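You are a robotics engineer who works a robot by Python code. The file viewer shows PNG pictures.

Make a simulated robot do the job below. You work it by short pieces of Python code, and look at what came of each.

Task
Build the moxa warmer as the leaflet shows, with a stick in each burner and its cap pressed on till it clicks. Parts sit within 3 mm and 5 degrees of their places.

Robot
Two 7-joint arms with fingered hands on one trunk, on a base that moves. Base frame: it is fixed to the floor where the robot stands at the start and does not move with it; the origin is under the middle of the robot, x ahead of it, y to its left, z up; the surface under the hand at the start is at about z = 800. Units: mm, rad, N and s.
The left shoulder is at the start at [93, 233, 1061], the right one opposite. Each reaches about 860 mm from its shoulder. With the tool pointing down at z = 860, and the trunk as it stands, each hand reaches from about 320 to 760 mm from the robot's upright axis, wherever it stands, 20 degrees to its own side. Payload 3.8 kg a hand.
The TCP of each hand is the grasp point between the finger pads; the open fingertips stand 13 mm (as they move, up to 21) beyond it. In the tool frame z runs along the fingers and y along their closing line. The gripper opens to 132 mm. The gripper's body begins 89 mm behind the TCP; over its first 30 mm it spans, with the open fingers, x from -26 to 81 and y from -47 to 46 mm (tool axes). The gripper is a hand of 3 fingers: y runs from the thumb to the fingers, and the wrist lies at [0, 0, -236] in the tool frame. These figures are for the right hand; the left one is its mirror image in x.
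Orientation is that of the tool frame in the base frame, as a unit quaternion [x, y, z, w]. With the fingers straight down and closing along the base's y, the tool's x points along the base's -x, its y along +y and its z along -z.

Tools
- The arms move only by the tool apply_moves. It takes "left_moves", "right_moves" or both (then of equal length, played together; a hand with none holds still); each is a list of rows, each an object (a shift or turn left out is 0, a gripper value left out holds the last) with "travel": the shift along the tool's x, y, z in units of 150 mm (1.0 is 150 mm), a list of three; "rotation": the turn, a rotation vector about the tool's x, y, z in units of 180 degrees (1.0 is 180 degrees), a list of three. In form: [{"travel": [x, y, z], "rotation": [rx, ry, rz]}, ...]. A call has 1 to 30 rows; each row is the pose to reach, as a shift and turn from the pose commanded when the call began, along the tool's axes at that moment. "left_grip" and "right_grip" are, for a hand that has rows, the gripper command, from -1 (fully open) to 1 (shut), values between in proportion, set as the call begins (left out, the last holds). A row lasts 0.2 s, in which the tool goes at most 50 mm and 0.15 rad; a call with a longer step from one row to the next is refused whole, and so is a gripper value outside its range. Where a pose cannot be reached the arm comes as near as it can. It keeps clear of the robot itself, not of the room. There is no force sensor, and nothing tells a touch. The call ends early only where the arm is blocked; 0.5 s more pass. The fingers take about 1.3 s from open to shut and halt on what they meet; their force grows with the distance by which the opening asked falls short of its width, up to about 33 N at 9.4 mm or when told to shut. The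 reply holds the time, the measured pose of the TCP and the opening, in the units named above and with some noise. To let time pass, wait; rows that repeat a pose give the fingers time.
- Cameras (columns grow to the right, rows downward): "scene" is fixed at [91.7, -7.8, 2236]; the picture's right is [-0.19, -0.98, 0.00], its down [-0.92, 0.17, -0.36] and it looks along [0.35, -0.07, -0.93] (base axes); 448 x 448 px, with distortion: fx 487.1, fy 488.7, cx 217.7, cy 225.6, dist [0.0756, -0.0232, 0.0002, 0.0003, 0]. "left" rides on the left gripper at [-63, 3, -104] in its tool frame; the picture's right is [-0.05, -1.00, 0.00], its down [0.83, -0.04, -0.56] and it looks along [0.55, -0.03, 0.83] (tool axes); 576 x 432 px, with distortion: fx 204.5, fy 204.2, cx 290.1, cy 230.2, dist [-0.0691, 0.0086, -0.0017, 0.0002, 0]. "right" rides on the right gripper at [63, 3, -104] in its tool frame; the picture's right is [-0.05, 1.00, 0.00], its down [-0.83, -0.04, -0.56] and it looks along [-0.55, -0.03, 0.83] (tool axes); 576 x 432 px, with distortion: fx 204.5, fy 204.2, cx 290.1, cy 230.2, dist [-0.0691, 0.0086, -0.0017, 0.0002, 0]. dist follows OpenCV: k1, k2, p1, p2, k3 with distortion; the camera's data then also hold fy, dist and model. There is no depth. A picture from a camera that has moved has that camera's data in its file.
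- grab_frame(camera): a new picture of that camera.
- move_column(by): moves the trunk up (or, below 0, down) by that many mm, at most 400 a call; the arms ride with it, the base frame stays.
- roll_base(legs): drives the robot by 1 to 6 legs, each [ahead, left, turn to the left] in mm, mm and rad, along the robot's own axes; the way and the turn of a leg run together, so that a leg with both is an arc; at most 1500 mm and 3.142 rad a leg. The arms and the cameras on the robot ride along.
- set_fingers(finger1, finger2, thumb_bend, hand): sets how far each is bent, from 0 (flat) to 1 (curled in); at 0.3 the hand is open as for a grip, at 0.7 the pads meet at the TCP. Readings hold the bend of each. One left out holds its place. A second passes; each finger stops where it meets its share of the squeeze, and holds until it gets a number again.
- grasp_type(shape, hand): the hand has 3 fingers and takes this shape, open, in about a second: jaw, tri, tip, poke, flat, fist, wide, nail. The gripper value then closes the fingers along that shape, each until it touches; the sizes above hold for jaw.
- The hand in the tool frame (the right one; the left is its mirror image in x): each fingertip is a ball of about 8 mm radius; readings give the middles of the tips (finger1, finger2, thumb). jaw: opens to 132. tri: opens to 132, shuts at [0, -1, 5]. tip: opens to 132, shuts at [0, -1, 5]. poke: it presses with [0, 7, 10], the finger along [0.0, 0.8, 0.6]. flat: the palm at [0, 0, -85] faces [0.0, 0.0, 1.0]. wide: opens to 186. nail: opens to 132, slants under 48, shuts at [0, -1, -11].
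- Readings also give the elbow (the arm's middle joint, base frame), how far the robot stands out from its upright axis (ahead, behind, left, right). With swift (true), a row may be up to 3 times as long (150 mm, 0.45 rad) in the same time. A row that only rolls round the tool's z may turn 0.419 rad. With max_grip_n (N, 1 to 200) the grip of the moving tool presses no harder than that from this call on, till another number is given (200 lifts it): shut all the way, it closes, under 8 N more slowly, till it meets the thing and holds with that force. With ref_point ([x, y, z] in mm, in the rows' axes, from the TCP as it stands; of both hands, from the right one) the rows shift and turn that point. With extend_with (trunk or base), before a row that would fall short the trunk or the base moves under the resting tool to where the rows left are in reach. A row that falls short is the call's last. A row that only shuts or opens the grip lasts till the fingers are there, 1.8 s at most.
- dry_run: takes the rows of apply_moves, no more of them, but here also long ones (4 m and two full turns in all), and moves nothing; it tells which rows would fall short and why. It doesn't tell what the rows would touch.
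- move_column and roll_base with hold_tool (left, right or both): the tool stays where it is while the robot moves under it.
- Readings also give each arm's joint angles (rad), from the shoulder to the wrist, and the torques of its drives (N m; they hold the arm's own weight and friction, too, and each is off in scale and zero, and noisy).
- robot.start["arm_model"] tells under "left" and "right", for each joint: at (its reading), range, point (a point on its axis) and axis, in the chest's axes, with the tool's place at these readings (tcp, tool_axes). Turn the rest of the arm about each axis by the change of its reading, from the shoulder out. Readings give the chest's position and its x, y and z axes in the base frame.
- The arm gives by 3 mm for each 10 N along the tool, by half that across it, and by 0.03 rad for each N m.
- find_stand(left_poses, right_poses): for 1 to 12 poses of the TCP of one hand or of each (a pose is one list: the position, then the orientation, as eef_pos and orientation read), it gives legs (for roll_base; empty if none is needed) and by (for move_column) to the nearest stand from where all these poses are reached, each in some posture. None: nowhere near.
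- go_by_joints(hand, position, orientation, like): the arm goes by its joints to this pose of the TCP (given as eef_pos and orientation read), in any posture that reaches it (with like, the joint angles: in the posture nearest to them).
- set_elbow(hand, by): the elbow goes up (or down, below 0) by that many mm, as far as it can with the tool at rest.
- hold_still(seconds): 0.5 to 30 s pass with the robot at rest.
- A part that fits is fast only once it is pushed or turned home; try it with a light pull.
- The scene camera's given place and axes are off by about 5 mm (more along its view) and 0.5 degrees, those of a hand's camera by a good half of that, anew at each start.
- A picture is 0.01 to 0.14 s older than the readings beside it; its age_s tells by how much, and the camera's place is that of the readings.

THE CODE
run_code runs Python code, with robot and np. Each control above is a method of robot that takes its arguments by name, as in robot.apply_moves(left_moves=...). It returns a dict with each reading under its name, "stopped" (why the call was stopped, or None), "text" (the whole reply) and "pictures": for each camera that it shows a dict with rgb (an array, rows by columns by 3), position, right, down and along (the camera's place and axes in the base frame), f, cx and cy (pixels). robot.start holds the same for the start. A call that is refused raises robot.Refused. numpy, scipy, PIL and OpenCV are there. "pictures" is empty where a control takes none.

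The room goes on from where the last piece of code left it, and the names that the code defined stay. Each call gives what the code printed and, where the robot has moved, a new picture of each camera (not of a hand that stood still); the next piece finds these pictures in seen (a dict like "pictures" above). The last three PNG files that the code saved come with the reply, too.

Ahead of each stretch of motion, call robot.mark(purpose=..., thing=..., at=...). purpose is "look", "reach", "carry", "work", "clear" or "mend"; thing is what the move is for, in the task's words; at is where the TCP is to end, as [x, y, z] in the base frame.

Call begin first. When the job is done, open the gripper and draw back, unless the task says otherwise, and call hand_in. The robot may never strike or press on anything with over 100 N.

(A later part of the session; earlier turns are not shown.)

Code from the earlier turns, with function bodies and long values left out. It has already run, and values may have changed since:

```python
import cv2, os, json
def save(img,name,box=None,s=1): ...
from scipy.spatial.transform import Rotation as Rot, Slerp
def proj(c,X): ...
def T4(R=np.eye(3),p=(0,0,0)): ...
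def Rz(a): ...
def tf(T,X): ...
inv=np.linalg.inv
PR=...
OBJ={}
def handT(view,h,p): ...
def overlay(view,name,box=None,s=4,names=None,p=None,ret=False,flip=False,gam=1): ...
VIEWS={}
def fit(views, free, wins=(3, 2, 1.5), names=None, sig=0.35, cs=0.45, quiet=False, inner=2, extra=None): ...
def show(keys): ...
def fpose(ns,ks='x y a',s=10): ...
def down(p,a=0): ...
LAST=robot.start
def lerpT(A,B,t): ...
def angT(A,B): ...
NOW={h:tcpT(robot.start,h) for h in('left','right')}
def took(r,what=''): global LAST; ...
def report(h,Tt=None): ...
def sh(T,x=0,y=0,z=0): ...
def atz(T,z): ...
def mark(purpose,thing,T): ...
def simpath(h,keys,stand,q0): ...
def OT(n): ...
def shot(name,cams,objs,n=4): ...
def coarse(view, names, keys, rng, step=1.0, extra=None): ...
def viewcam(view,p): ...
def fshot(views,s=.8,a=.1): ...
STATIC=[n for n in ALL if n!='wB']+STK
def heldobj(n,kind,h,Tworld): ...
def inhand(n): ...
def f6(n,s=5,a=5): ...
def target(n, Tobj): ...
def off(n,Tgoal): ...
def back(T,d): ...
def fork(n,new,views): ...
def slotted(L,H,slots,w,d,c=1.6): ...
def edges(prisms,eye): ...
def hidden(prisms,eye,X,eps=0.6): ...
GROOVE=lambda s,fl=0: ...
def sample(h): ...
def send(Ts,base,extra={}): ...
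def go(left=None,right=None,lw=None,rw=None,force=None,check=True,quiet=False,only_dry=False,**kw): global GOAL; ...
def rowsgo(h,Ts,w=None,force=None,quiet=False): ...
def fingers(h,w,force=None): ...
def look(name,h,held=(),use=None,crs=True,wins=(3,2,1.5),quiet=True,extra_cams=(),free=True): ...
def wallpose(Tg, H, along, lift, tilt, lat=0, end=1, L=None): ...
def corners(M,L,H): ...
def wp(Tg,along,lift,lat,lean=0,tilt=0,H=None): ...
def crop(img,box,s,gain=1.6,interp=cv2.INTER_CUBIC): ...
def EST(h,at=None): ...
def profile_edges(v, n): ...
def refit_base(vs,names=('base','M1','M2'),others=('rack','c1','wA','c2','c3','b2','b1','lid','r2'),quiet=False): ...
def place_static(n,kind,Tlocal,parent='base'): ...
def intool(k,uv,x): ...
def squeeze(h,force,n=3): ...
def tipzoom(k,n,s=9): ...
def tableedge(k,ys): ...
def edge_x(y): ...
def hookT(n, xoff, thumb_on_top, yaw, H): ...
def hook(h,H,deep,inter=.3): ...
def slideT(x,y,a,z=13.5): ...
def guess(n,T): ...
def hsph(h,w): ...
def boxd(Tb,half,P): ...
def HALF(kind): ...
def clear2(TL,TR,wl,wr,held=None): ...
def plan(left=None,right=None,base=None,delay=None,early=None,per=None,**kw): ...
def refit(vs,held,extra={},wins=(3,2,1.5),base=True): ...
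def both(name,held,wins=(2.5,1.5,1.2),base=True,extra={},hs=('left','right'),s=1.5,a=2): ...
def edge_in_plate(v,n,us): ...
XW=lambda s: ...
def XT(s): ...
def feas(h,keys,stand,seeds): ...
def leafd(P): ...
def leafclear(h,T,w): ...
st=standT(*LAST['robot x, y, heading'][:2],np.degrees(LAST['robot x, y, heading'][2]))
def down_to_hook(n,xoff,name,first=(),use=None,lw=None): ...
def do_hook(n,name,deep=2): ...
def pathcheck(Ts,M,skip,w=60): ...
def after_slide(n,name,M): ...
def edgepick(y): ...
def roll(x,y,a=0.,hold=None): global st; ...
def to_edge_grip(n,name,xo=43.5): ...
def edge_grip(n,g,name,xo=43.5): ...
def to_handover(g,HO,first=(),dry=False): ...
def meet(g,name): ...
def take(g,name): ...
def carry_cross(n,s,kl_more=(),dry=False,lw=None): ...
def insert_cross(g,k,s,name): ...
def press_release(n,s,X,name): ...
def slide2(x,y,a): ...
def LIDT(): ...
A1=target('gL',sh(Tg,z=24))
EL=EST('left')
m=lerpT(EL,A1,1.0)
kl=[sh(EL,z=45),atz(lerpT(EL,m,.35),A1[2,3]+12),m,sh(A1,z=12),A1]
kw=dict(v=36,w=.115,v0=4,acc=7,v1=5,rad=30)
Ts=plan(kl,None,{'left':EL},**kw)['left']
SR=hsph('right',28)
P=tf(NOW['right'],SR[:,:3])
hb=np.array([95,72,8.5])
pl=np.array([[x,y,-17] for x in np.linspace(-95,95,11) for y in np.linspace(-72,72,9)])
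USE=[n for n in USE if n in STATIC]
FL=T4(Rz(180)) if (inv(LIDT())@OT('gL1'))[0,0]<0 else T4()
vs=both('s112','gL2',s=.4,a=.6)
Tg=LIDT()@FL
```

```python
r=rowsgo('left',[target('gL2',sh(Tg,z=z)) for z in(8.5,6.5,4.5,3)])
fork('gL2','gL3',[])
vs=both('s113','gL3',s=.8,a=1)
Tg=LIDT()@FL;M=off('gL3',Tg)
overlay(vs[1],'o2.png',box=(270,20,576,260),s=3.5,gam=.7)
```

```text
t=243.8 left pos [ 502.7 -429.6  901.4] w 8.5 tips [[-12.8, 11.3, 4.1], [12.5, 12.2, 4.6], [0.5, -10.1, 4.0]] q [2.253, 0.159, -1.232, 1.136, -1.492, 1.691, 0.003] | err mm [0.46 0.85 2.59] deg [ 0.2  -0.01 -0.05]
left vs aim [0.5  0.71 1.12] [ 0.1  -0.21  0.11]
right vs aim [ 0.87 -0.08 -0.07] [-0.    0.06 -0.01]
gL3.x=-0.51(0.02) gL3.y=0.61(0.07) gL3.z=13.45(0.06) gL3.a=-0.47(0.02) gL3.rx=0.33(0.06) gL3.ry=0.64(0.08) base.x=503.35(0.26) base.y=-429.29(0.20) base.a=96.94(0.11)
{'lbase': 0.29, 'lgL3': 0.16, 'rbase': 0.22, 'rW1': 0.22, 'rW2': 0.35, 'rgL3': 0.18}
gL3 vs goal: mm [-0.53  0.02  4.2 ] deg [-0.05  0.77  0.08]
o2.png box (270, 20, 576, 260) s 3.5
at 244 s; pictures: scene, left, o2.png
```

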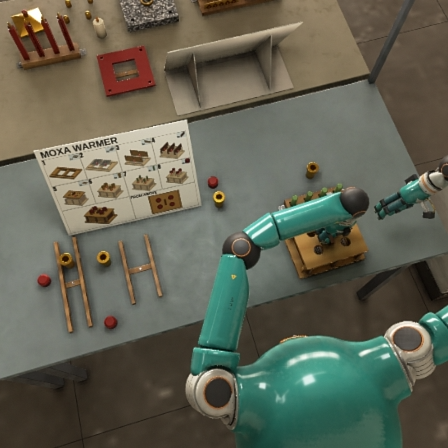

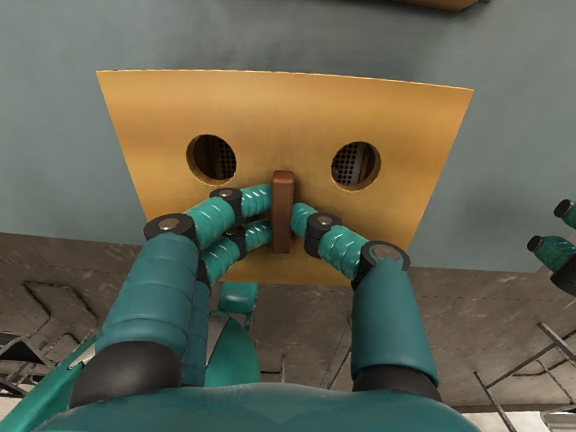

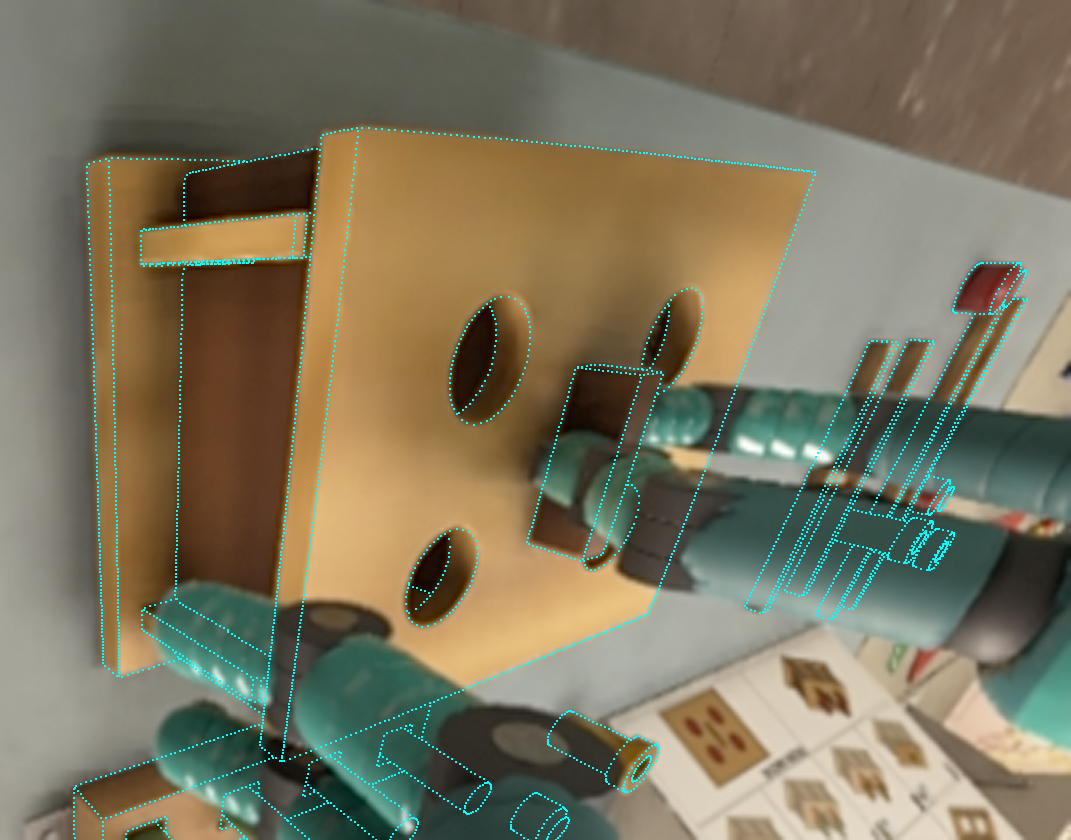

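```python
E=EST('left');dx=Tg[:3,0]*.9
r=rowsgo('left',[sh(E,*(dx+[0,0,z])) for z in(0.3,-1.2,-2.8)])
fork('gL3','gL4',[])
vs=both('s114','gL4',s=.8,a=1)
Tg=LIDT()@FL;M=off('gL4',Tg)
overlay(vs[1],'o2.png',box=(270,20,576,260),s=3.5,gam=.7)
```

```text
t=244.8 left pos [ 502.9 -431.1  897.5] w 8.5 tips [[-12.8, 11.3, 4.1], [12.5, 12.2, 4.6], [0.5, -10.1, 4.0]] q [2.248, 0.157, -1.236, 1.134, -1.496, 1.688, 0.002] | err mm [0.56 0.23 1.49] deg [-0.02 -0.25 -0.04]
left vs aim [0.57 1.3  0.82] [ 0.07 -0.12 -0.04]
right vs aim [ 0.13 -0.26  0.13] [-0.01  0.01 -0.06]
gL4.x=-0.55(0.02) gL4.y=0.52(0.07) gL4.z=13.52(0.06) gL4.a=-0.46(0.02) gL4.rx=0.84(0.06) gL4.ry=0.39(0.08) base.x=502.85(0.23) base.y=-429.43(0.20) base.a=96.87(0.11)
{'lbase': 0.39, 'lgL4': 0.17, 'rbase': 0.18, 'rW1': 0.32, 'rW2': 0.38, 'rgL4': 0.15}
gL4 vs goal: mm [-0.21  0.69  1.02] deg [ 0.11  0.25 -0.01]
o2.png box (270, 20, 576, 260) s 3.5
at 245 s; pictures: scene, left, o2.png
```

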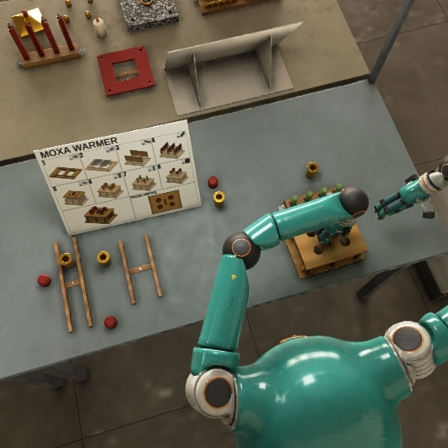

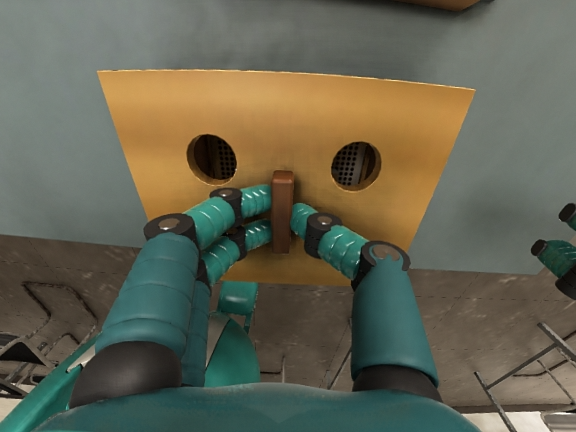

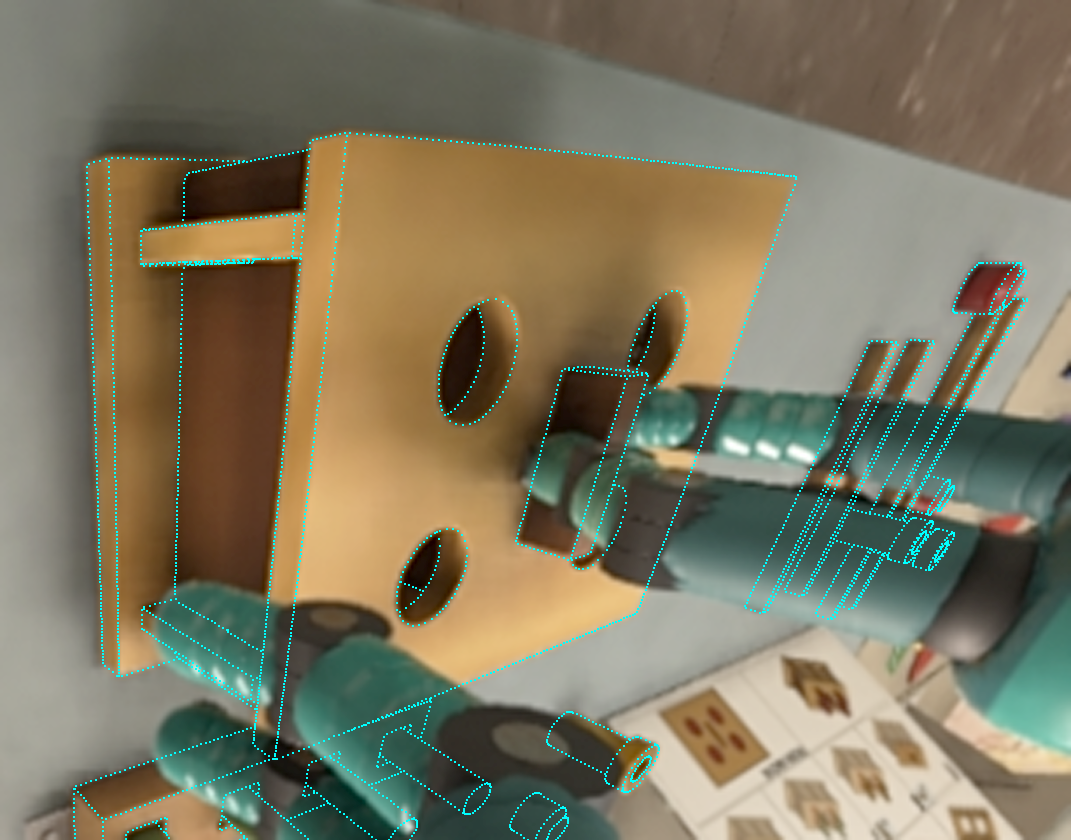

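```python
mark('work','lid',target('gL4',Tg))
E=EST('left')
r=rowsgo('left',[sh(E,z=-1.5),sh(E,z=-3.3)])
fork('gL4','gL5',[])
vs=both('s115','gL5',s=.8,a=1)
Tg=LIDT()@FL;M=off('gL5',Tg)
overlay(vs[1],'o2.png',box=(270,20,576,260),s=3.5,gam=.7)
```

```text
t=245.4 left pos [ 502.5 -429.4  896.1] w 8.1 tips [[-12.8, 11.3, 4.1], [12.5, 12.2, 4.6], [0.2, -9.5, 3.6]] q [2.244, 0.161, -1.236, 1.141, -1.497, 1.682, 0.003] | err mm [0.17 1.92 3.39] deg [-0.15 -0.14 -0.04]
left vs aim [1.26 2.33 3.56] [-0.26 -0.42  0.17]
right vs aim [0.9  0.05 0.07] [-0.01  0.08 -0.01]
gL5.x=-0.52(0.02) gL5.y=0.64(0.07) gL5.z=13.37(0.06) gL5.a=-0.42(0.02) gL5.rx=0.85(0.06) gL5.ry=0.62(0.08) base.x=503.50(0.26) base.y=-429.14(0.20) base.a=96.97(0.11)
{'lbase': 0.34, 'lgL5': 0.17, 'rbase': 0.21, 'rW1': 0.27, 'rW2': 0.42, 'rgL5': 0.34}
gL5 vs goal: mm [-1.    0.85  0.61] deg [ 0.14 -0.12  0.05]
o2.png box (270, 20, 576, 260) s 3.5
at 245 s; pictures: scene, o2.png
```

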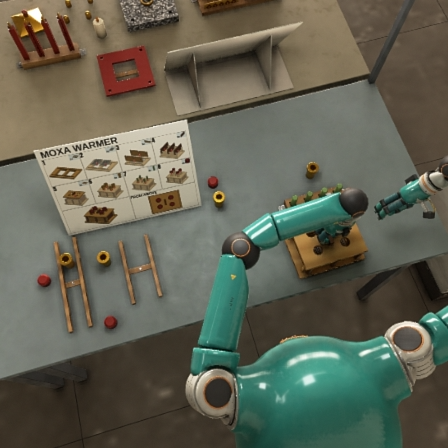

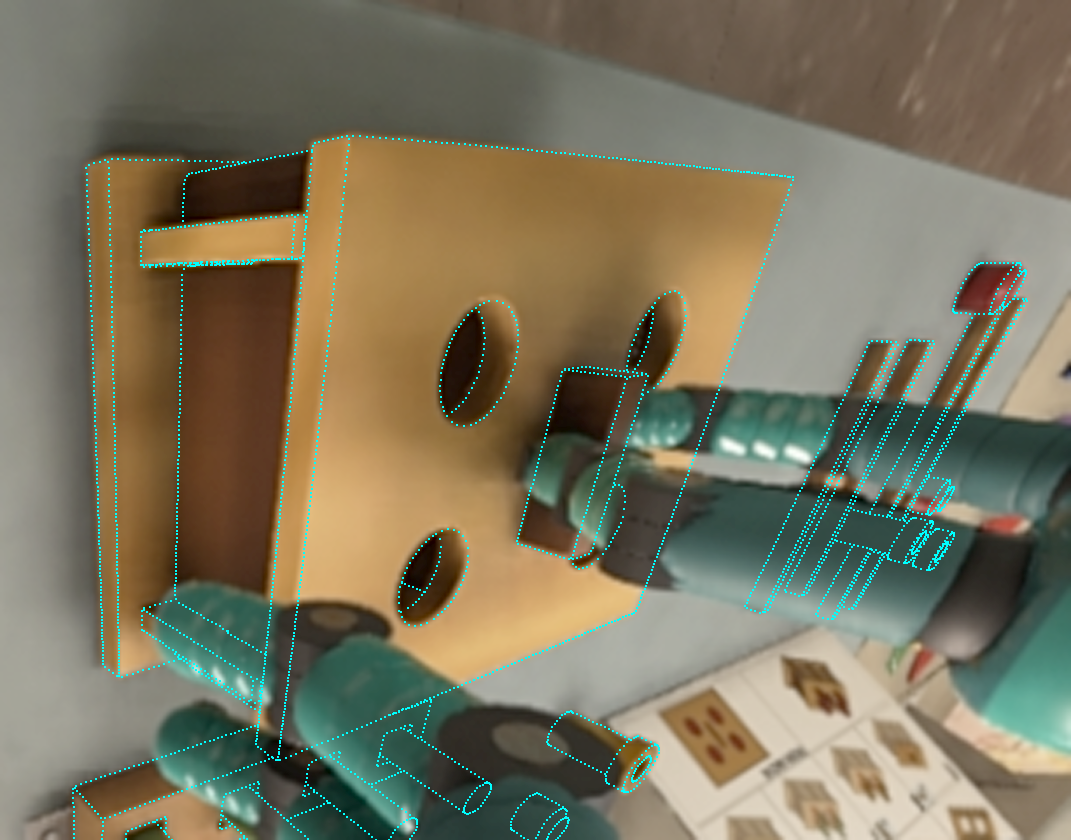

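```python
v=VIEWS['s98l'];c=viewcam(v,PR);B1=OT('b1')[:3,3]
box=(165,55,275,165);s=8;o=crop(c['rgb'],box,s,1);o=(255*(o/255.)**.6).astype(np.uint8)
th=np.linspace(0,2*np.pi,60)
for z,col in((2,(255,0,255)),(6,(0,255,255)),(14,(0,255,0))):
    for q in proj(c,B1+np.c_[9.46*np.cos(th),9.46*np.sin(th),0*th+z]):
        cv2.circle(o,tuple(map(int,(q-box[:2]+.5)*s)),1,col,-1)
save(o,'a.png')
HOLES={'mm':(-1,-1),'mp':(-1,1),'pm':(1,-1),'pp':(1,1)}
def finger_sph(w):
    S=hsph('right',w)[:15];out=[]
    for i in range(3):
        F=S[5*i:5*i+5]
        for a,b in zip(F,F[1:]): out+=[a+(b-a)*t for t in np.linspace(0,1,5)[:-1]]
    return np.array(out)
def holeclear(k,a,w,ztcp,others,yoff=-1.5):
    # in the lid's (base-aligned) frame; others: hole -> list of (radius, top)
    sx,sy=HOLES[k];T=down((sx*42,sy*28,ztcp),a-96.9)@T4(p=(0,yoff,0));S=finger_sph(w);P=tf(T,S[:,:3])
    d=(boxd(T4(p=(0,0,8.75)),np.array([5.15,24.5,8.75]),P)-S[:,3]).min()
    for o,cyl in others.items():
        if o==k: continue
        cx=np.array(HOLES[o])*[42,28]
        for rr,top in cyl:
            d=min(d,(np.hypot(np.maximum(np.linalg.norm(P[:,:2]-cx,axis=1)-rr,0),np.maximum(P[:,2]-top,0))-S[:,3]).min())
    return d
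allb={k:[(17.7,12)] for k in HOLES}
for k in HOLES:
    print(k,[(a,int(holeclear(k,a,42,13.2,allb))) for a in range(-100,130,15)])
```

```text
mm [(-100, 0), (-85, -2), (-70, 0), (-55, 5), (-40, 9), (-25, 1), (-10, -4), (5, -3), (20, 0), (35, -4), (50, -2), (65, 0), (80, -1), (95, 2), (110, 0), (125, -1)]
mp [(-100, -1), (-85, 2), (-70, 0), (-55, -1), (-40, -2), (-25, -4), (-10, -1), (5, -2), (20, -4), (35, 0), (50, 7), (65, 6), (80, 0), (95, -2), (110, 0), (125, 5)]
pm [(-100, 0), (-85, -2), (-70, 0), (-55, 5), (-40, 4), (-25, -1), (-10, -4), (5, -4), (20, 2), (35, 11), (50, 4), (65, 0), (80, -1), (95, 2), (110, 0), (125, -1)]
pp [(-100, -1), (-85, 2), (-70, 0), (-55, -1), (-40, 2), (-25, 9), (-10, 5), (5, -3), (20, -4), (35, -2), (50, 2), (65, 6), (80, 0), (95, -2), (110, 0), (125, 5)]
at 245 s; pictures: a.png
```

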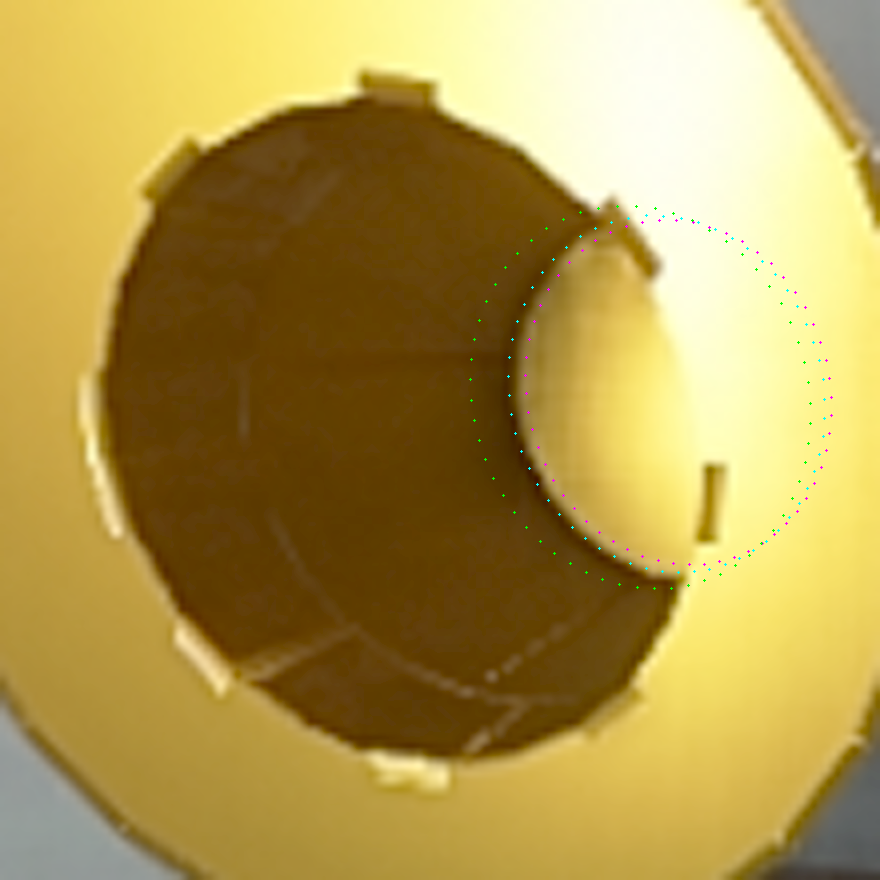

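```python
Tlid=inv(OT('base'))@OT('gL5');print(Tlid.round(2))
mark('clear','lid',sh(NOW['left'],z=45))
E=EST('left')
r=rowsgo('left',[sh(E,z=3.2)]*3,w=34)
place_static('LID','lid',T4(p=(0,0,81.8)));USE.append('LID')
vs=both('s116',None,extra=f6('LID',1,.5))
def gpose(n,a,h): return down(OT(n)[:3,3]+[0,0,h],a)@T4(p=(0,-1.5,0))
HB=PR['uh']+1.2
GbL,GbR=gpose('b1',-10,HB),gpose('b2',-30,HB)
EL,ER=EST('left'),EST('right')
kl=[sh(EL,z=42),sh(lerpT(EL,GbL,.55),z=60),sh(GbL,z=50),sh(GbL,z=13)]
kr=[atz(lerpT(ER,GbR,.55),932),sh(GbR,z=55),sh(GbR,z=13)]
def handclear(h,Ts,w,skip=(),held=None):
    S=np.r_[finger_sph(w),hsph(h,w)[15:]];res={}
    for T in Ts:
        Q=tf(T,S[:,:3]);R_=S[:,3]
        if held:
            k=OBJ[held]['kind'];rr,hh={'burner':(13.6,45),'cap':(16.7,26),'stick':(8.3,60)}[k]
            P=tf(T@inhand(held),np.array([[rr*np.cos(t),rr*np.sin(t),z] for t in np.arange(0,6.28,.6) for z in(0,hh/2,hh)]));Q=np.r_[Q,P];R_=np.r_[R_,np.zeros(len(P))]
        for n in STATIC:
            if n in skip: continue
            k=OBJ[n]['kind'];To=OT(n)
            if k in('burner','cap','stick'):
                rr,hh={'burner':(17.8,56.7),'cap':(17,26),'stick':(8.5,69)}[k];c=To[:3,3]
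                d=np.hypot(np.maximum(np.linalg.norm(Q[:,:2]-c[:2],axis=1)-rr,0),np.maximum(Q[:,2]-c[2]-hh,0))
            elif k=='lid': d=np.minimum(boxd(To@T4(p=(0,0,-41)),np.array([95,72,41]),Q),boxd(To@T4(p=(0,0,8.75)),np.array([5.15,24.5,8.75]),Q))
            elif k=='rack': d=boxd(To@T4(p=(0,0,PR['qh']/2)),np.array([PR['qL']/2,PR['qW']/2,PR['qh']/2]),Q)
            else: continue
            res[n]=min(res.get(n,999),(d-R_).min())
        res['leaflet']=min(res.get('leaflet',999),(leafd(Q)-R_).min())
    print(h,'clearance',{n:int(d) for n,d in res.items() if d<30})
kw=dict(v=42,w=.135,rad=28,v1=6)
Ts=plan(kl,kr,{'left':EL,'right':ER},**kw);clear2(Ts['left'],Ts['right'],52,52);handclear('left',Ts['left'][1:],52);handclear('right',Ts['right'],52)
go(left=kl,right=kr,only_dry=True,**kw)
```

```text
[[-1.    0.    0.    1.01]
 [-0.   -1.    0.   -0.79]
 [ 0.    0.    1.   81.9 ]
 [ 0.    0.    0.    1.  ]]
t=246.5 left pos [ 503.4 -428.5  895.8] w 37.2 tips [[-11.7, 23.9, 5.0], [12.4, 24.0, 4.9], [-0.5, -28.0, 3.8]] q [2.246, 0.162, -1.236, 1.141, -1.496, 1.686, 0.003] | err mm [ 1.08  2.79 -0.1 ] deg [ 0.06 -0.02 -0.02]
left vs aim [0.86 2.67 0.41] [ 0.08 -0.07  0.02]
right vs aim [0.14 0.04 0.21] [-0.02  0.01 -0.05]
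base.x=503.05(0.23) base.y=-429.31(0.19) base.a=96.81(0.11) LID.x=0.10(0.10) LID.y=-0.45(0.17) LID.z=81.76(0.18) LID.a=0.11(0.11) LID.rx=0.06(0.09) LID.ry=-0.03(0.05)
{'lbase': 0.16, 'rbase': 0.18, 'rW1': 0.15, 'rW2': 0.33}
hand-hand, hand-plate: [(69, 0), (71, 0), (84, 0), (98, 0), (112, 0), (126, 0), (140, 0), (154, 0), (169, 0), (184, 0), (200, 0), (201, 0), (201, 0)]
left clearance {'b1': 11, 'LID': 23, 'leaflet': 27}
right clearance {'b2': 11}
13 every row is in reach
left fingertips at the last pose, as now bent (base frame): [[719.0, -122.0, 867.0], [695.0, -117.0, 867.0], [698.0, -171.0, 869.0]]
right fingertips at the last pose, as now bent (base frame): [[747.0, -428.0, 866.0], [768.0, -440.0, 866.0], [734.0, -475.0, 867.0]]
at 246 s; pictures: scene, left
```

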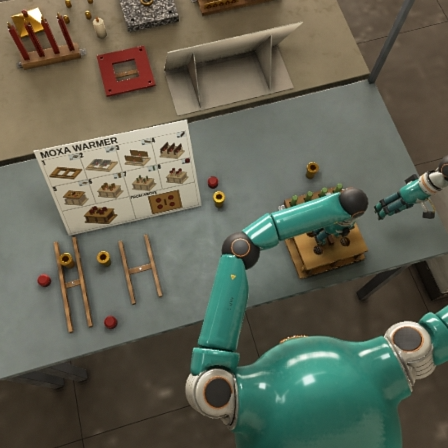

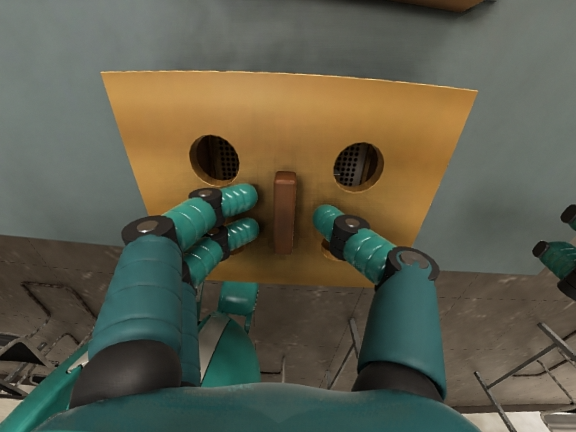

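```python
mark('reach','burners',GbL)
r=go(left=kl,right=kr,lw=52,rw=52,**kw)
def xy(n,s=2): return {n+'.x':(None,s),n+'.y':(None,s)}
vs=both('s117',None,extra={**xy('b1'),**xy('b2')},base=False)
for h in NOW: sample(h)
for h,n in(('left','b1'),('right','b2')): print(n,'in tool',tf(inv(NOW[h]),OT(n)[:3,3]+[0,0,PR['uh']]))
overlay(vs[0],'o.png',box=(160,110,420,330),s=3.6,gam=.8);overlay(vs[1],'o2.png',box=(160,110,420,330),s=3.6,gam=.8)
```

```text
rows 13
t=249.5 left pos [ 704.7 -143.5  872.2] w 52.6 tips [[-11.6, 34.8, 4.8], [12.6, 33.9, 5.1], [0.5, -35.5, 4.5]] q [2.044, 0.686, -1.225, 0.986, -1.571, 1.669, -1.002] | err mm [2.03 0.24 0.37] deg [-0.23  0.02 -0.1 ]
t=249.5 right pos [ 746.4 -454.3  874.3] w 49.8 tips [[11.0, 32.7, 5.9], [-12.3, 35.0, 5.9], [-0.3, -35.5, 5.3]] q [2.059, 0.778, -1.321, 0.75, 1.632, -1.634, -0.611] | err mm [0.46 0.15 2.47] deg [ 0.08 -0.14 -0.13]
left vs aim [1.78 0.21 0.16] [-0.08 -0.06  0.02]
right vs aim [ 0.88 -0.3   2.24] [ 0.11 -0.45  0.05]
base.x=503.05(0.23) base.y=-429.31(0.19) base.a=96.81(0.11) b1.x=703.01(0.12) b1.y=-142.29(0.13) b2.x=746.12(0.13) b2.y=-453.07(0.14)
{'lbase': 0.17, 'lW1': 0.19, 'lW2': 0.17, 'rbase': 0.24, 'rW1': 0.21}
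b1 in tool [ 1.66  0.99 14.36]
b2 in tool [ 1.55  1.02 16.43]
o.png box (160, 110, 420, 330) s 3.6
o2.png box (160, 110, 420, 330) s 3.6
at 250 s; pictures: scene, right, left, o.png, o2.png
```

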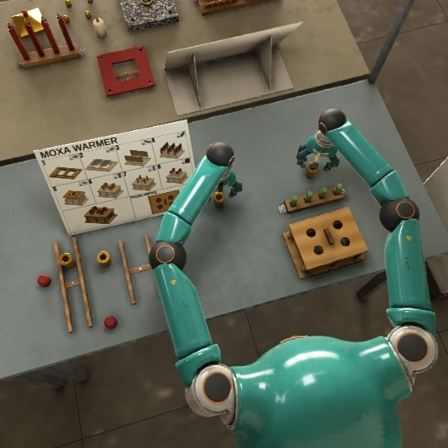

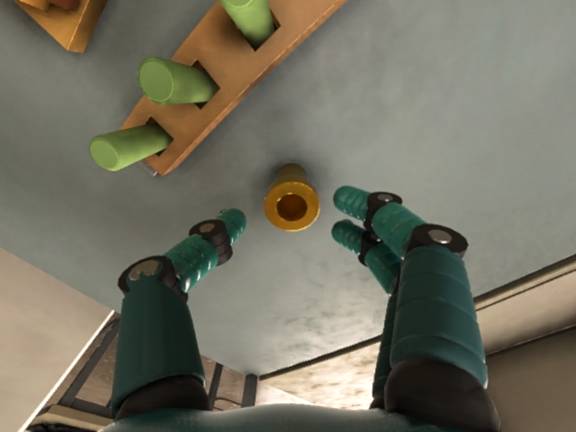

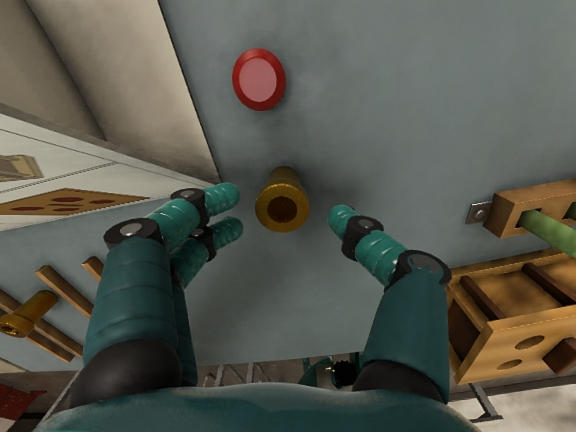

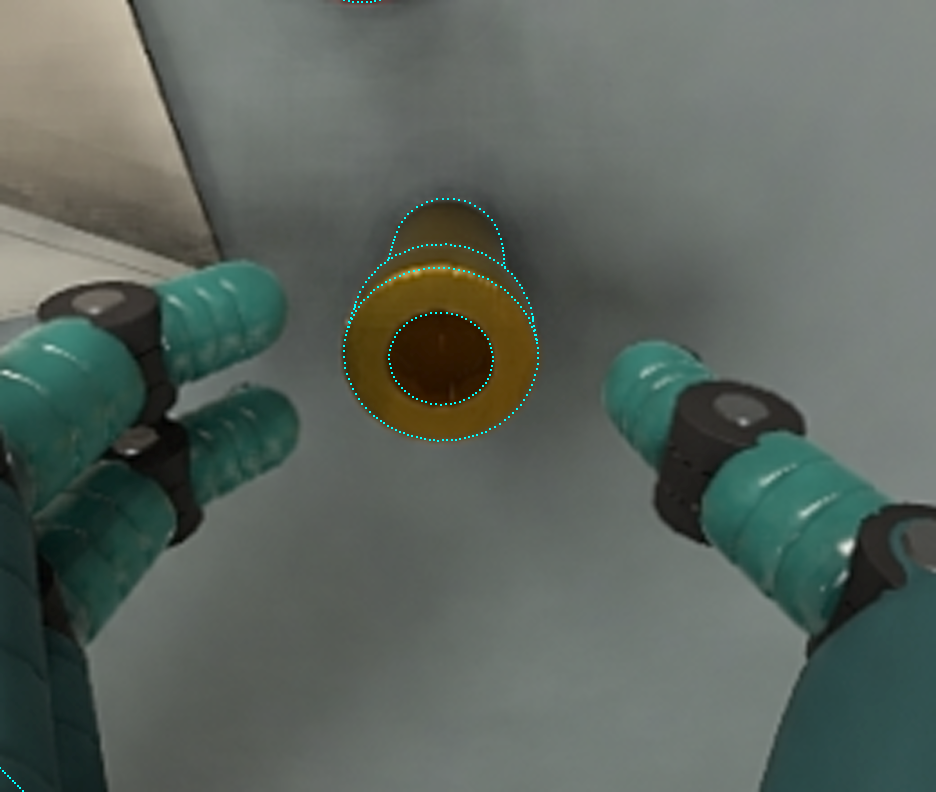

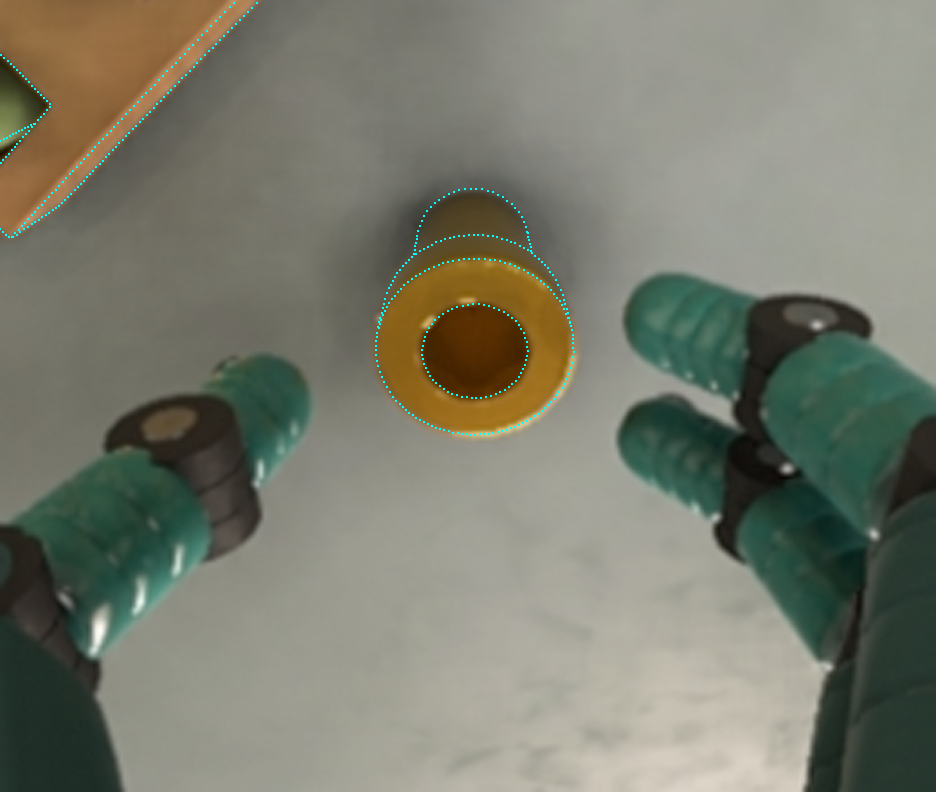

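```python
HB=PR['uh']+.6
GbL,GbR=gpose('b1',-10,HB),gpose('b2',-30,HB)
r=go(left=[GbL],right=[GbR],v=9,v0=9,v1=4)
vs=both('s118',None,base=False)
for h in NOW: sample(h)
e={}
for h,n in(('left','b1'),('right','b2')): e[h]=tf(inv(NOW[h]),OT(n)[:3,3]+[0,0,PR['uh']]);print(n,'top in tool',e[h])
def squeeze2(force,n=3):
    keep=dict(NOW);z=[dict(travel=[0,0,0])]*n
    r=took(robot.apply_moves(left_moves=z,right_moves=z,left_grip=1.,right_grip=1.,max_grip_n=force),'grip');NOW.update(keep);report('left');report('right')
def fcyl(n,s=2,a=2): return {k:x for k,x in f6(n,s,a).items() if not k.endswith('.a')}
def grab(n,g,kind,h):
    Tw=OT(n);STATIC.remove(n)
    if n in USE: USE.remove(n)
    return heldobj(g,kind,h,Tw)
def cylinfo(g):
    M=inhand(g);print(g,'bottom in tool',M[:3,3],'axis',(-M[:2,2]*57.3).round(2),'deg')
if all(abs(x[2]-.6)<1.1 and abs(x[0])<2.2 and abs(x[1]-1.5)<2.2 for x in e.values()):
    squeeze2(15)
    grab('b1','gb1','burner','left');grab('b2','gb2','burner','right')
    vs=shot('s119',['left','right'],['gb1','gb2'],n=4)
    fit(vs[:1],fcyl('gb1'),wins=(4,3,2,1.5),names=['gb1'],quiet=True);fit(vs[1:],fcyl('gb2'),wins=(4,3,2,1.5),names=['gb2'],quiet=True)
    show({**fcyl('gb1'),**fcyl('gb2')});cylinfo('gb1');cylinfo('gb2')
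    overlay(vs[0],'o.png',box=(200,140,380,290),s=5,gam=.8,names=['gb1']);overlay(vs[1],'o2.png',box=(200,140,380,290),s=5,gam=.8,names=['gb2'])
```

```text
rows 2
t=250.4 left pos [ 702.2 -143.3  858.3] w 52.6 tips [[-11.6, 34.8, 4.8], [12.6, 33.9, 5.1], [0.5, -35.5, 4.5]] q [2.018, 0.695, -1.23, 1.018, -1.578, 1.646, -0.986] | err mm [-0.55  0.47  0.07] deg [-0.23  0.02 -0.1 ]
t=250.4 right pos [ 744.3 -455.1  855.9] w 49.8 tips [[11.0, 32.7, 5.9], [-12.3, 35.0, 5.9], [-0.3, -35.5, 5.3]] q [2.032, 0.773, -1.321, 0.759, 1.623, -1.618, -0.606] | err mm [-1.07 -0.74 -2.33] deg [-0.27  0.31 -0.13]
left vs aim [-1.11  0.96 -0.36] [-0.09 -0.09 -0.02]
right vs aim [-0.47 -1.13 -1.45] [-0.29  0.17  0.08]
base.x=503.05(0.23) base.y=-429.31(0.19) base.a=96.81(0.11)
{'lbase': 0.14, 'lW1': 0.2, 'lW2': 0.33, 'rbase': 0.17}
b1 top in tool [-1.24  0.75  0.24]
b2 top in tool [ 0.14  2.71 -0.89]
at 250 s; pictures: scene, right, left
```

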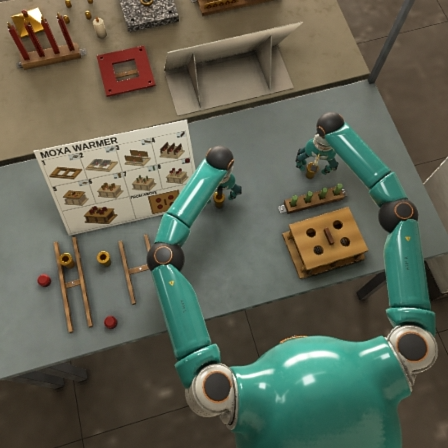

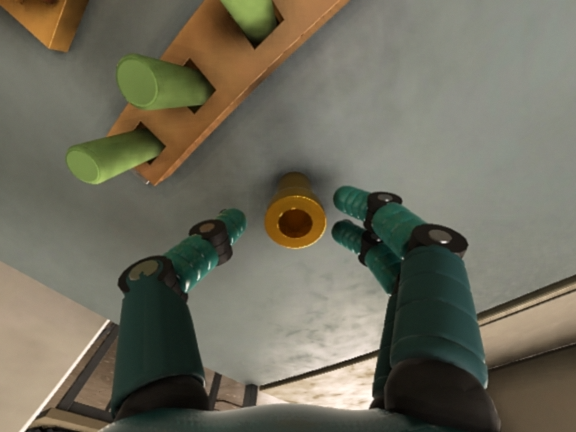

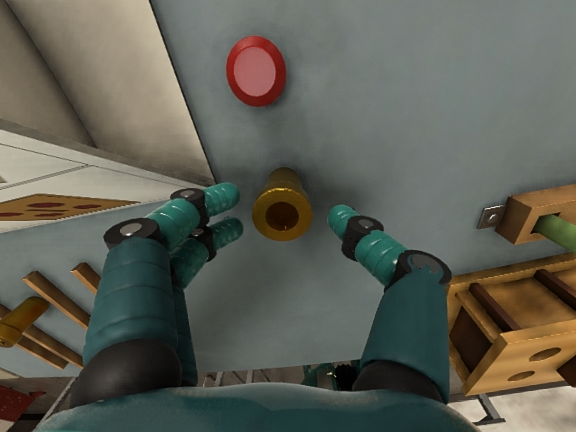

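```python
def close_at(Ts,force,n=7):
    base={h:EST(h) for h in Ts};ex={h+'_grip':1. for h in Ts};ex['max_grip_n']=force
    r=send({h:[T]*n for h,T in Ts.items()},base,ex)
    for h in Ts: report(h,Ts[h])
EL,ER=EST('left'),EST('right')
close_at({'left':lerpT(EL,GbL,.6),'right':lerpT(ER,GbR,.7)},15)
grab('b1','gb1','burner','left');grab('b2','gb2','burner','right')
vs=shot('s119',['left','right'],['gb1','gb2'],n=4)
fit(vs[:1],fcyl('gb1'),wins=(4,3,2,1.5),names=['gb1'],quiet=True);fit(vs[1:],fcyl('gb2'),wins=(4,3,2,1.5),names=['gb2'],quiet=True)
show({**fcyl('gb1'),**fcyl('gb2')});cylinfo('gb1');cylinfo('gb2')
overlay(vs[0],'o.png',box=(200,140,380,290),s=5,gam=.8,names=['gb1']);overlay(vs[1],'o2.png',box=(200,140,380,290),s=5,gam=.8,names=['gb2'])
```

```text
t=252.2 left pos [ 702.3 -143.4  858.1] w 28.0 tips [[-11.8, 23.2, 4.8], [11.6, 20.7, 4.7], [0.3, -22.2, 4.1]] q [2.018, 0.695, -1.23, 1.018, -1.578, 1.646, -0.986] | err mm [-0.03  0.05 -0.01] deg [-0.2   0.05 -0.1 ]
t=252.2 right pos [ 745.3 -454.6  857.2] w 26.9 tips [[12.2, 22.6, 5.0], [-12.1, 22.2, 4.3], [0.4, -20.8, 4.5]] q [2.033, 0.77, -1.319, 0.756, 1.621, -1.62, -0.606] | err mm [ 0.07  0.05 -0.62] deg [-0.06  0.33 -0.03]
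gb1.x=-0.95(0.28) gb1.y=1.12(0.34) gb1.z=55.70(0.43) gb1.rx=0.28(0.38) gb1.ry=0.69(0.26) gb2.x=-0.95(0.34) gb2.y=1.31(0.47) gb2.z=55.71(0.43) gb2.rx=0.56(0.49) gb2.ry=-0.04(0.27)
gb1 bottom in tool [-0.95  1.12 55.7 ] axis [ 0.71 -0.05] deg
gb2 bottom in tool [-0.95  1.31 55.71] axis [-0.31 -0.25] deg
o.png box (200, 140, 380, 290) s 5
o2.png box (200, 140, 380, 290) s 5
at 252 s; pictures: scene, right, left, o.png, o2.png
```

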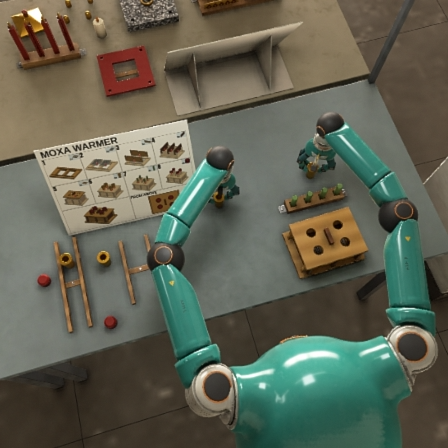

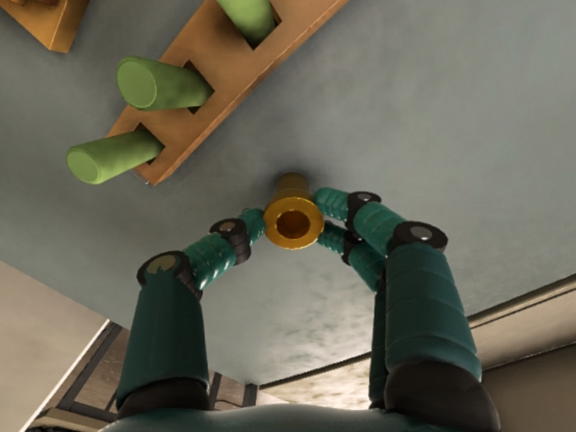

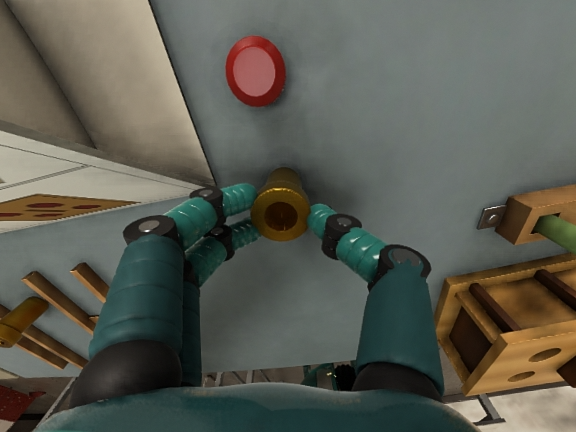

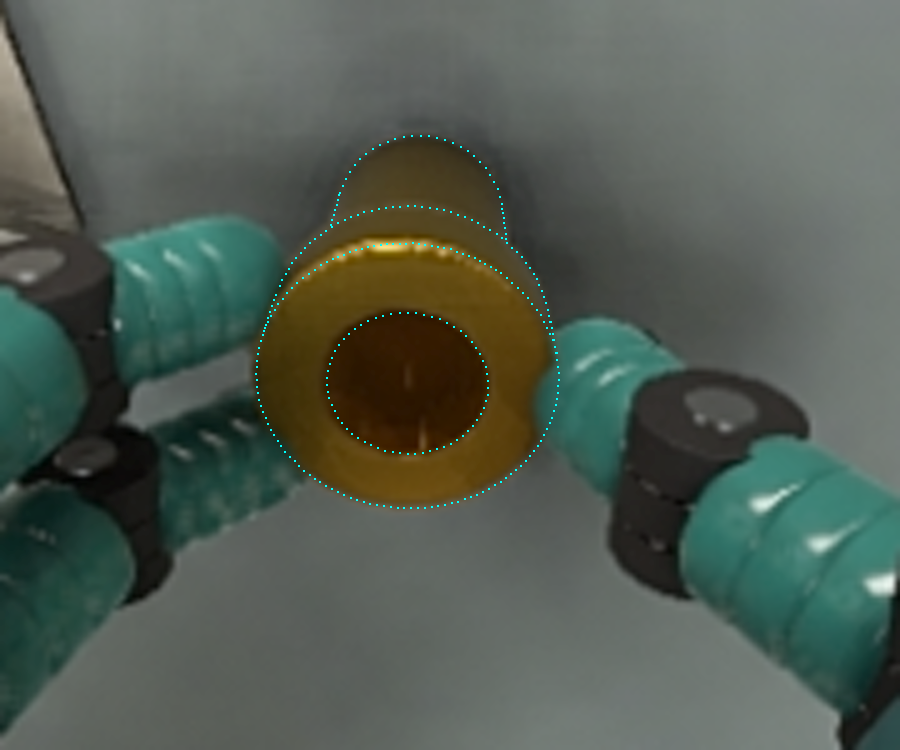

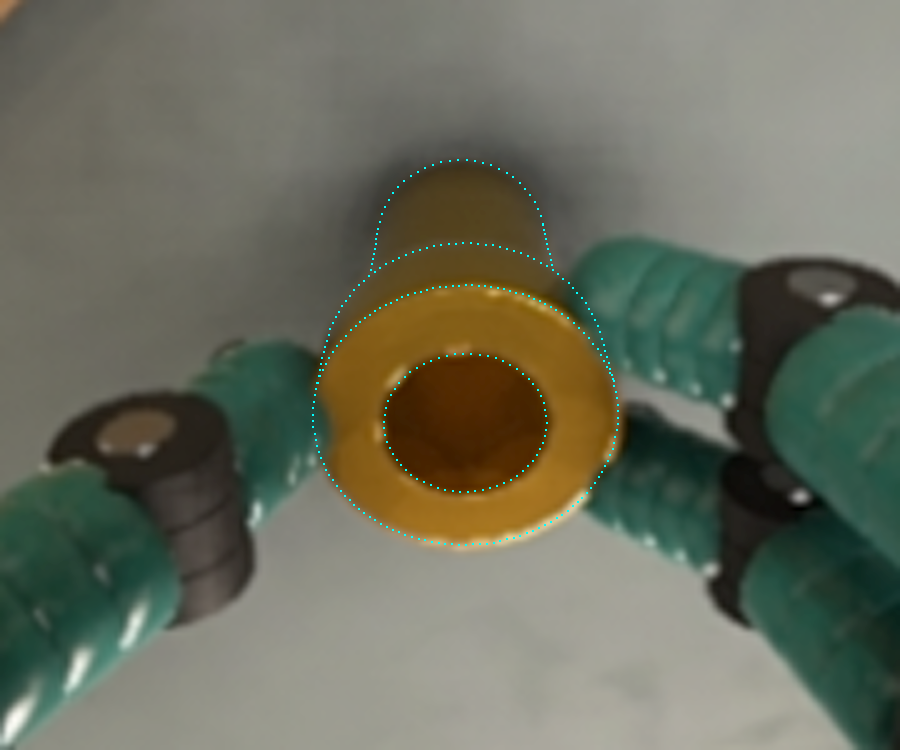

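```python
def HOLE(k,z=0): sx,sy=HOLES[k];return tf(OT('LID'),[sx*PR['hx'],sy*PR['hy'],z])
ANG={'mm':-42,'mp':57,'pm':35,'pp':-20}
def cyl_target(g,P,a,gain=1.):
    M=inhand(g);R0=down([0,0,0],a)[:3,:3];ax=R0@M[:3,2];w=np.cross(ax,[0,0,1.])
    R=Rot.from_rotvec(w*gain).as_matrix()@R0;return T4(R,np.array(P)-R@M[:3,3])
def cyloff(g,P):
    T=OT(g);print(g,'bottom vs goal',(T[:3,3]-P).round(2),'tilt deg',(T[:2,2]*57.3).round(2));return T[:3,3]-P
EL,ER=EST('left'),EST('right')
AR=cyl_target('gb2',HOLE('mm',7),ANG['mm']);AL=down([585,-255,975],35)
kr=[sh(ER,z=60),atz(lerpT(ER,AR,.25),965),sh(AR,z=20),AR];kl=[sh(EL,z=70),AL]
kw=dict(v=36,w=.12,rad=25,v0=5,acc=8,v1=5)
Ts=plan(kl,kr,{'left':EL,'right':ER},**kw);clear2(Ts['left'],Ts['right'],28,28);handclear('left',Ts['left'],28,held='gb1');handclear('right',Ts['right'][:-1],28,held='gb2')
mark('carry','burner',cyl_target('gb2',HOLE('mm',-44.7),ANG['mm']))
r=go(left=kl,right=kr,**kw)
def both2(name,helds,s=1.,a=1.5,extra={},hs=('left','right'),wins=(3,2,1.5,1.2),quiet=False):
    vs=shot(name,list(hs),STATIC+list(helds),n=4)
    import io,contextlib
    for v in vs:
        g=v['cam'];ks=[name+g+'.%d'%i for i in range(6)];use=[n for n in USE if n in STATIC]
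        with contextlib.redirect_stdout(io.StringIO()): coarse(v,use,ks[:3],2.8,.7)
        fit([v],{k:(0,1.5 if k[-1] in'012' else .15) for k in ks},wins=(2.5,1.5),names=use,quiet=True)
    fr={**fshot(vs,1.5,.15),**fpose(['base'],s=.5),**extra}
    for g in helds: fr.update(fcyl(g,s,a))
    s_=fit(vs,fr,wins=wins,quiet=True)
    for x in vs:
        g=x['cam'];NOW[g]=handT(x,g,PR);E=EST(g)
        if not quiet: print(g,'vs aim',NOW[g][:3,3]-E[:3,3],np.degrees(Rot.from_matrix(NOW[g][:3,:3]@E[:3,:3].T).as_rotvec()))
    if not quiet:
        show({**fpose(['base']),**extra});print({k[0][-1]+k[1]:round(x[1],2) for k,x in s_.items() if k[1] in list(helds)+['LID']})
        for g in helds: cylinfo(g)
    return vs
fork('gb1','gb1a',[]);fork('gb2','gb2a',[])
vs=both2('s120',['gb1a','gb2a'],extra=f6('LID',.3,.2))
for h in NOW: sample(h)
cyloff('gb2a',HOLE('mm'))
overlay(vs[1],'o2.png',box=(150,60,450,330),s=3.4,gam=.8);overlay(vs[0],'o.png',box=(60,0,520,420),s=2,gam=.8)
```

```text
hand-hand, hand-plate: [(204, 0), (204, 0), (204, 0), (195, 0), (182, 0), (169, 0), (155, 0), (144, 0), (137, 0), (134, 0), (131, 0), (129, 0)]
left clearance {}
right clearance {'LID': 15}
rows 12
t=255.0 left pos [ 585.3 -255.7  974.4] w 27.6 tips [[-11.8, 23.2, 4.8], [11.8, 19.8, 5.1], [0.3, -22.2, 4.1]] q [2.279, 0.66, -1.241, 1.347, -1.346, 1.763, 0.258] | err mm [ 0.3 -0.7 -0.6] deg [-0.03  0.11  0.02]
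t=255.0 right pos [ 534.3 -469.6  944.2] w 26.9 tips [[12.4, 21.0, 4.4], [-12.1, 22.2, 4.3], [0.4, -20.8, 4.5]] q [2.066, 1.381, -1.192, 1.92, 1.859, -1.703, 0.209] | err mm [-0.58 -1.36 -1.23] deg [-0.21  0.11  0.16]
left vs aim [-0.35 -1.12  0.2 ] [ 0.16  0.   -0.06]
right vs aim [-0.08 -2.47 -0.71] [-0.23  0.04  0.15]
base.x=502.57(0.15) base.y=-429.36(0.23) base.a=96.75(0.11) LID.x=0.20(0.17) LID.y=-0.87(0.16) LID.z=81.72(0.19) LID.a=0.07(0.10) LID.rx=-0.02(0.11) LID.ry=-0.15(0.09)
{'lLID': 0.09, 'lgb1a': 0.16, 'rLID': 0.17, 'rgb2a': 0.3}
gb1a bottom in tool [-0.68  0.54 54.63] axis [ 1.73 -0.64] deg
gb2a bottom in tool [-0.56  1.79 54.43] axis [-0.48 -0.05] deg
gb2a bottom vs goal [ 0.08 -2.11  7.67] tilt deg [-0.23  0.19]
o2.png box (150, 60, 450, 330) s 3.4
o.png box (60, 0, 520, 420) s 2
at 255 s; pictures: scene, right, left, o2.png, o.png
```

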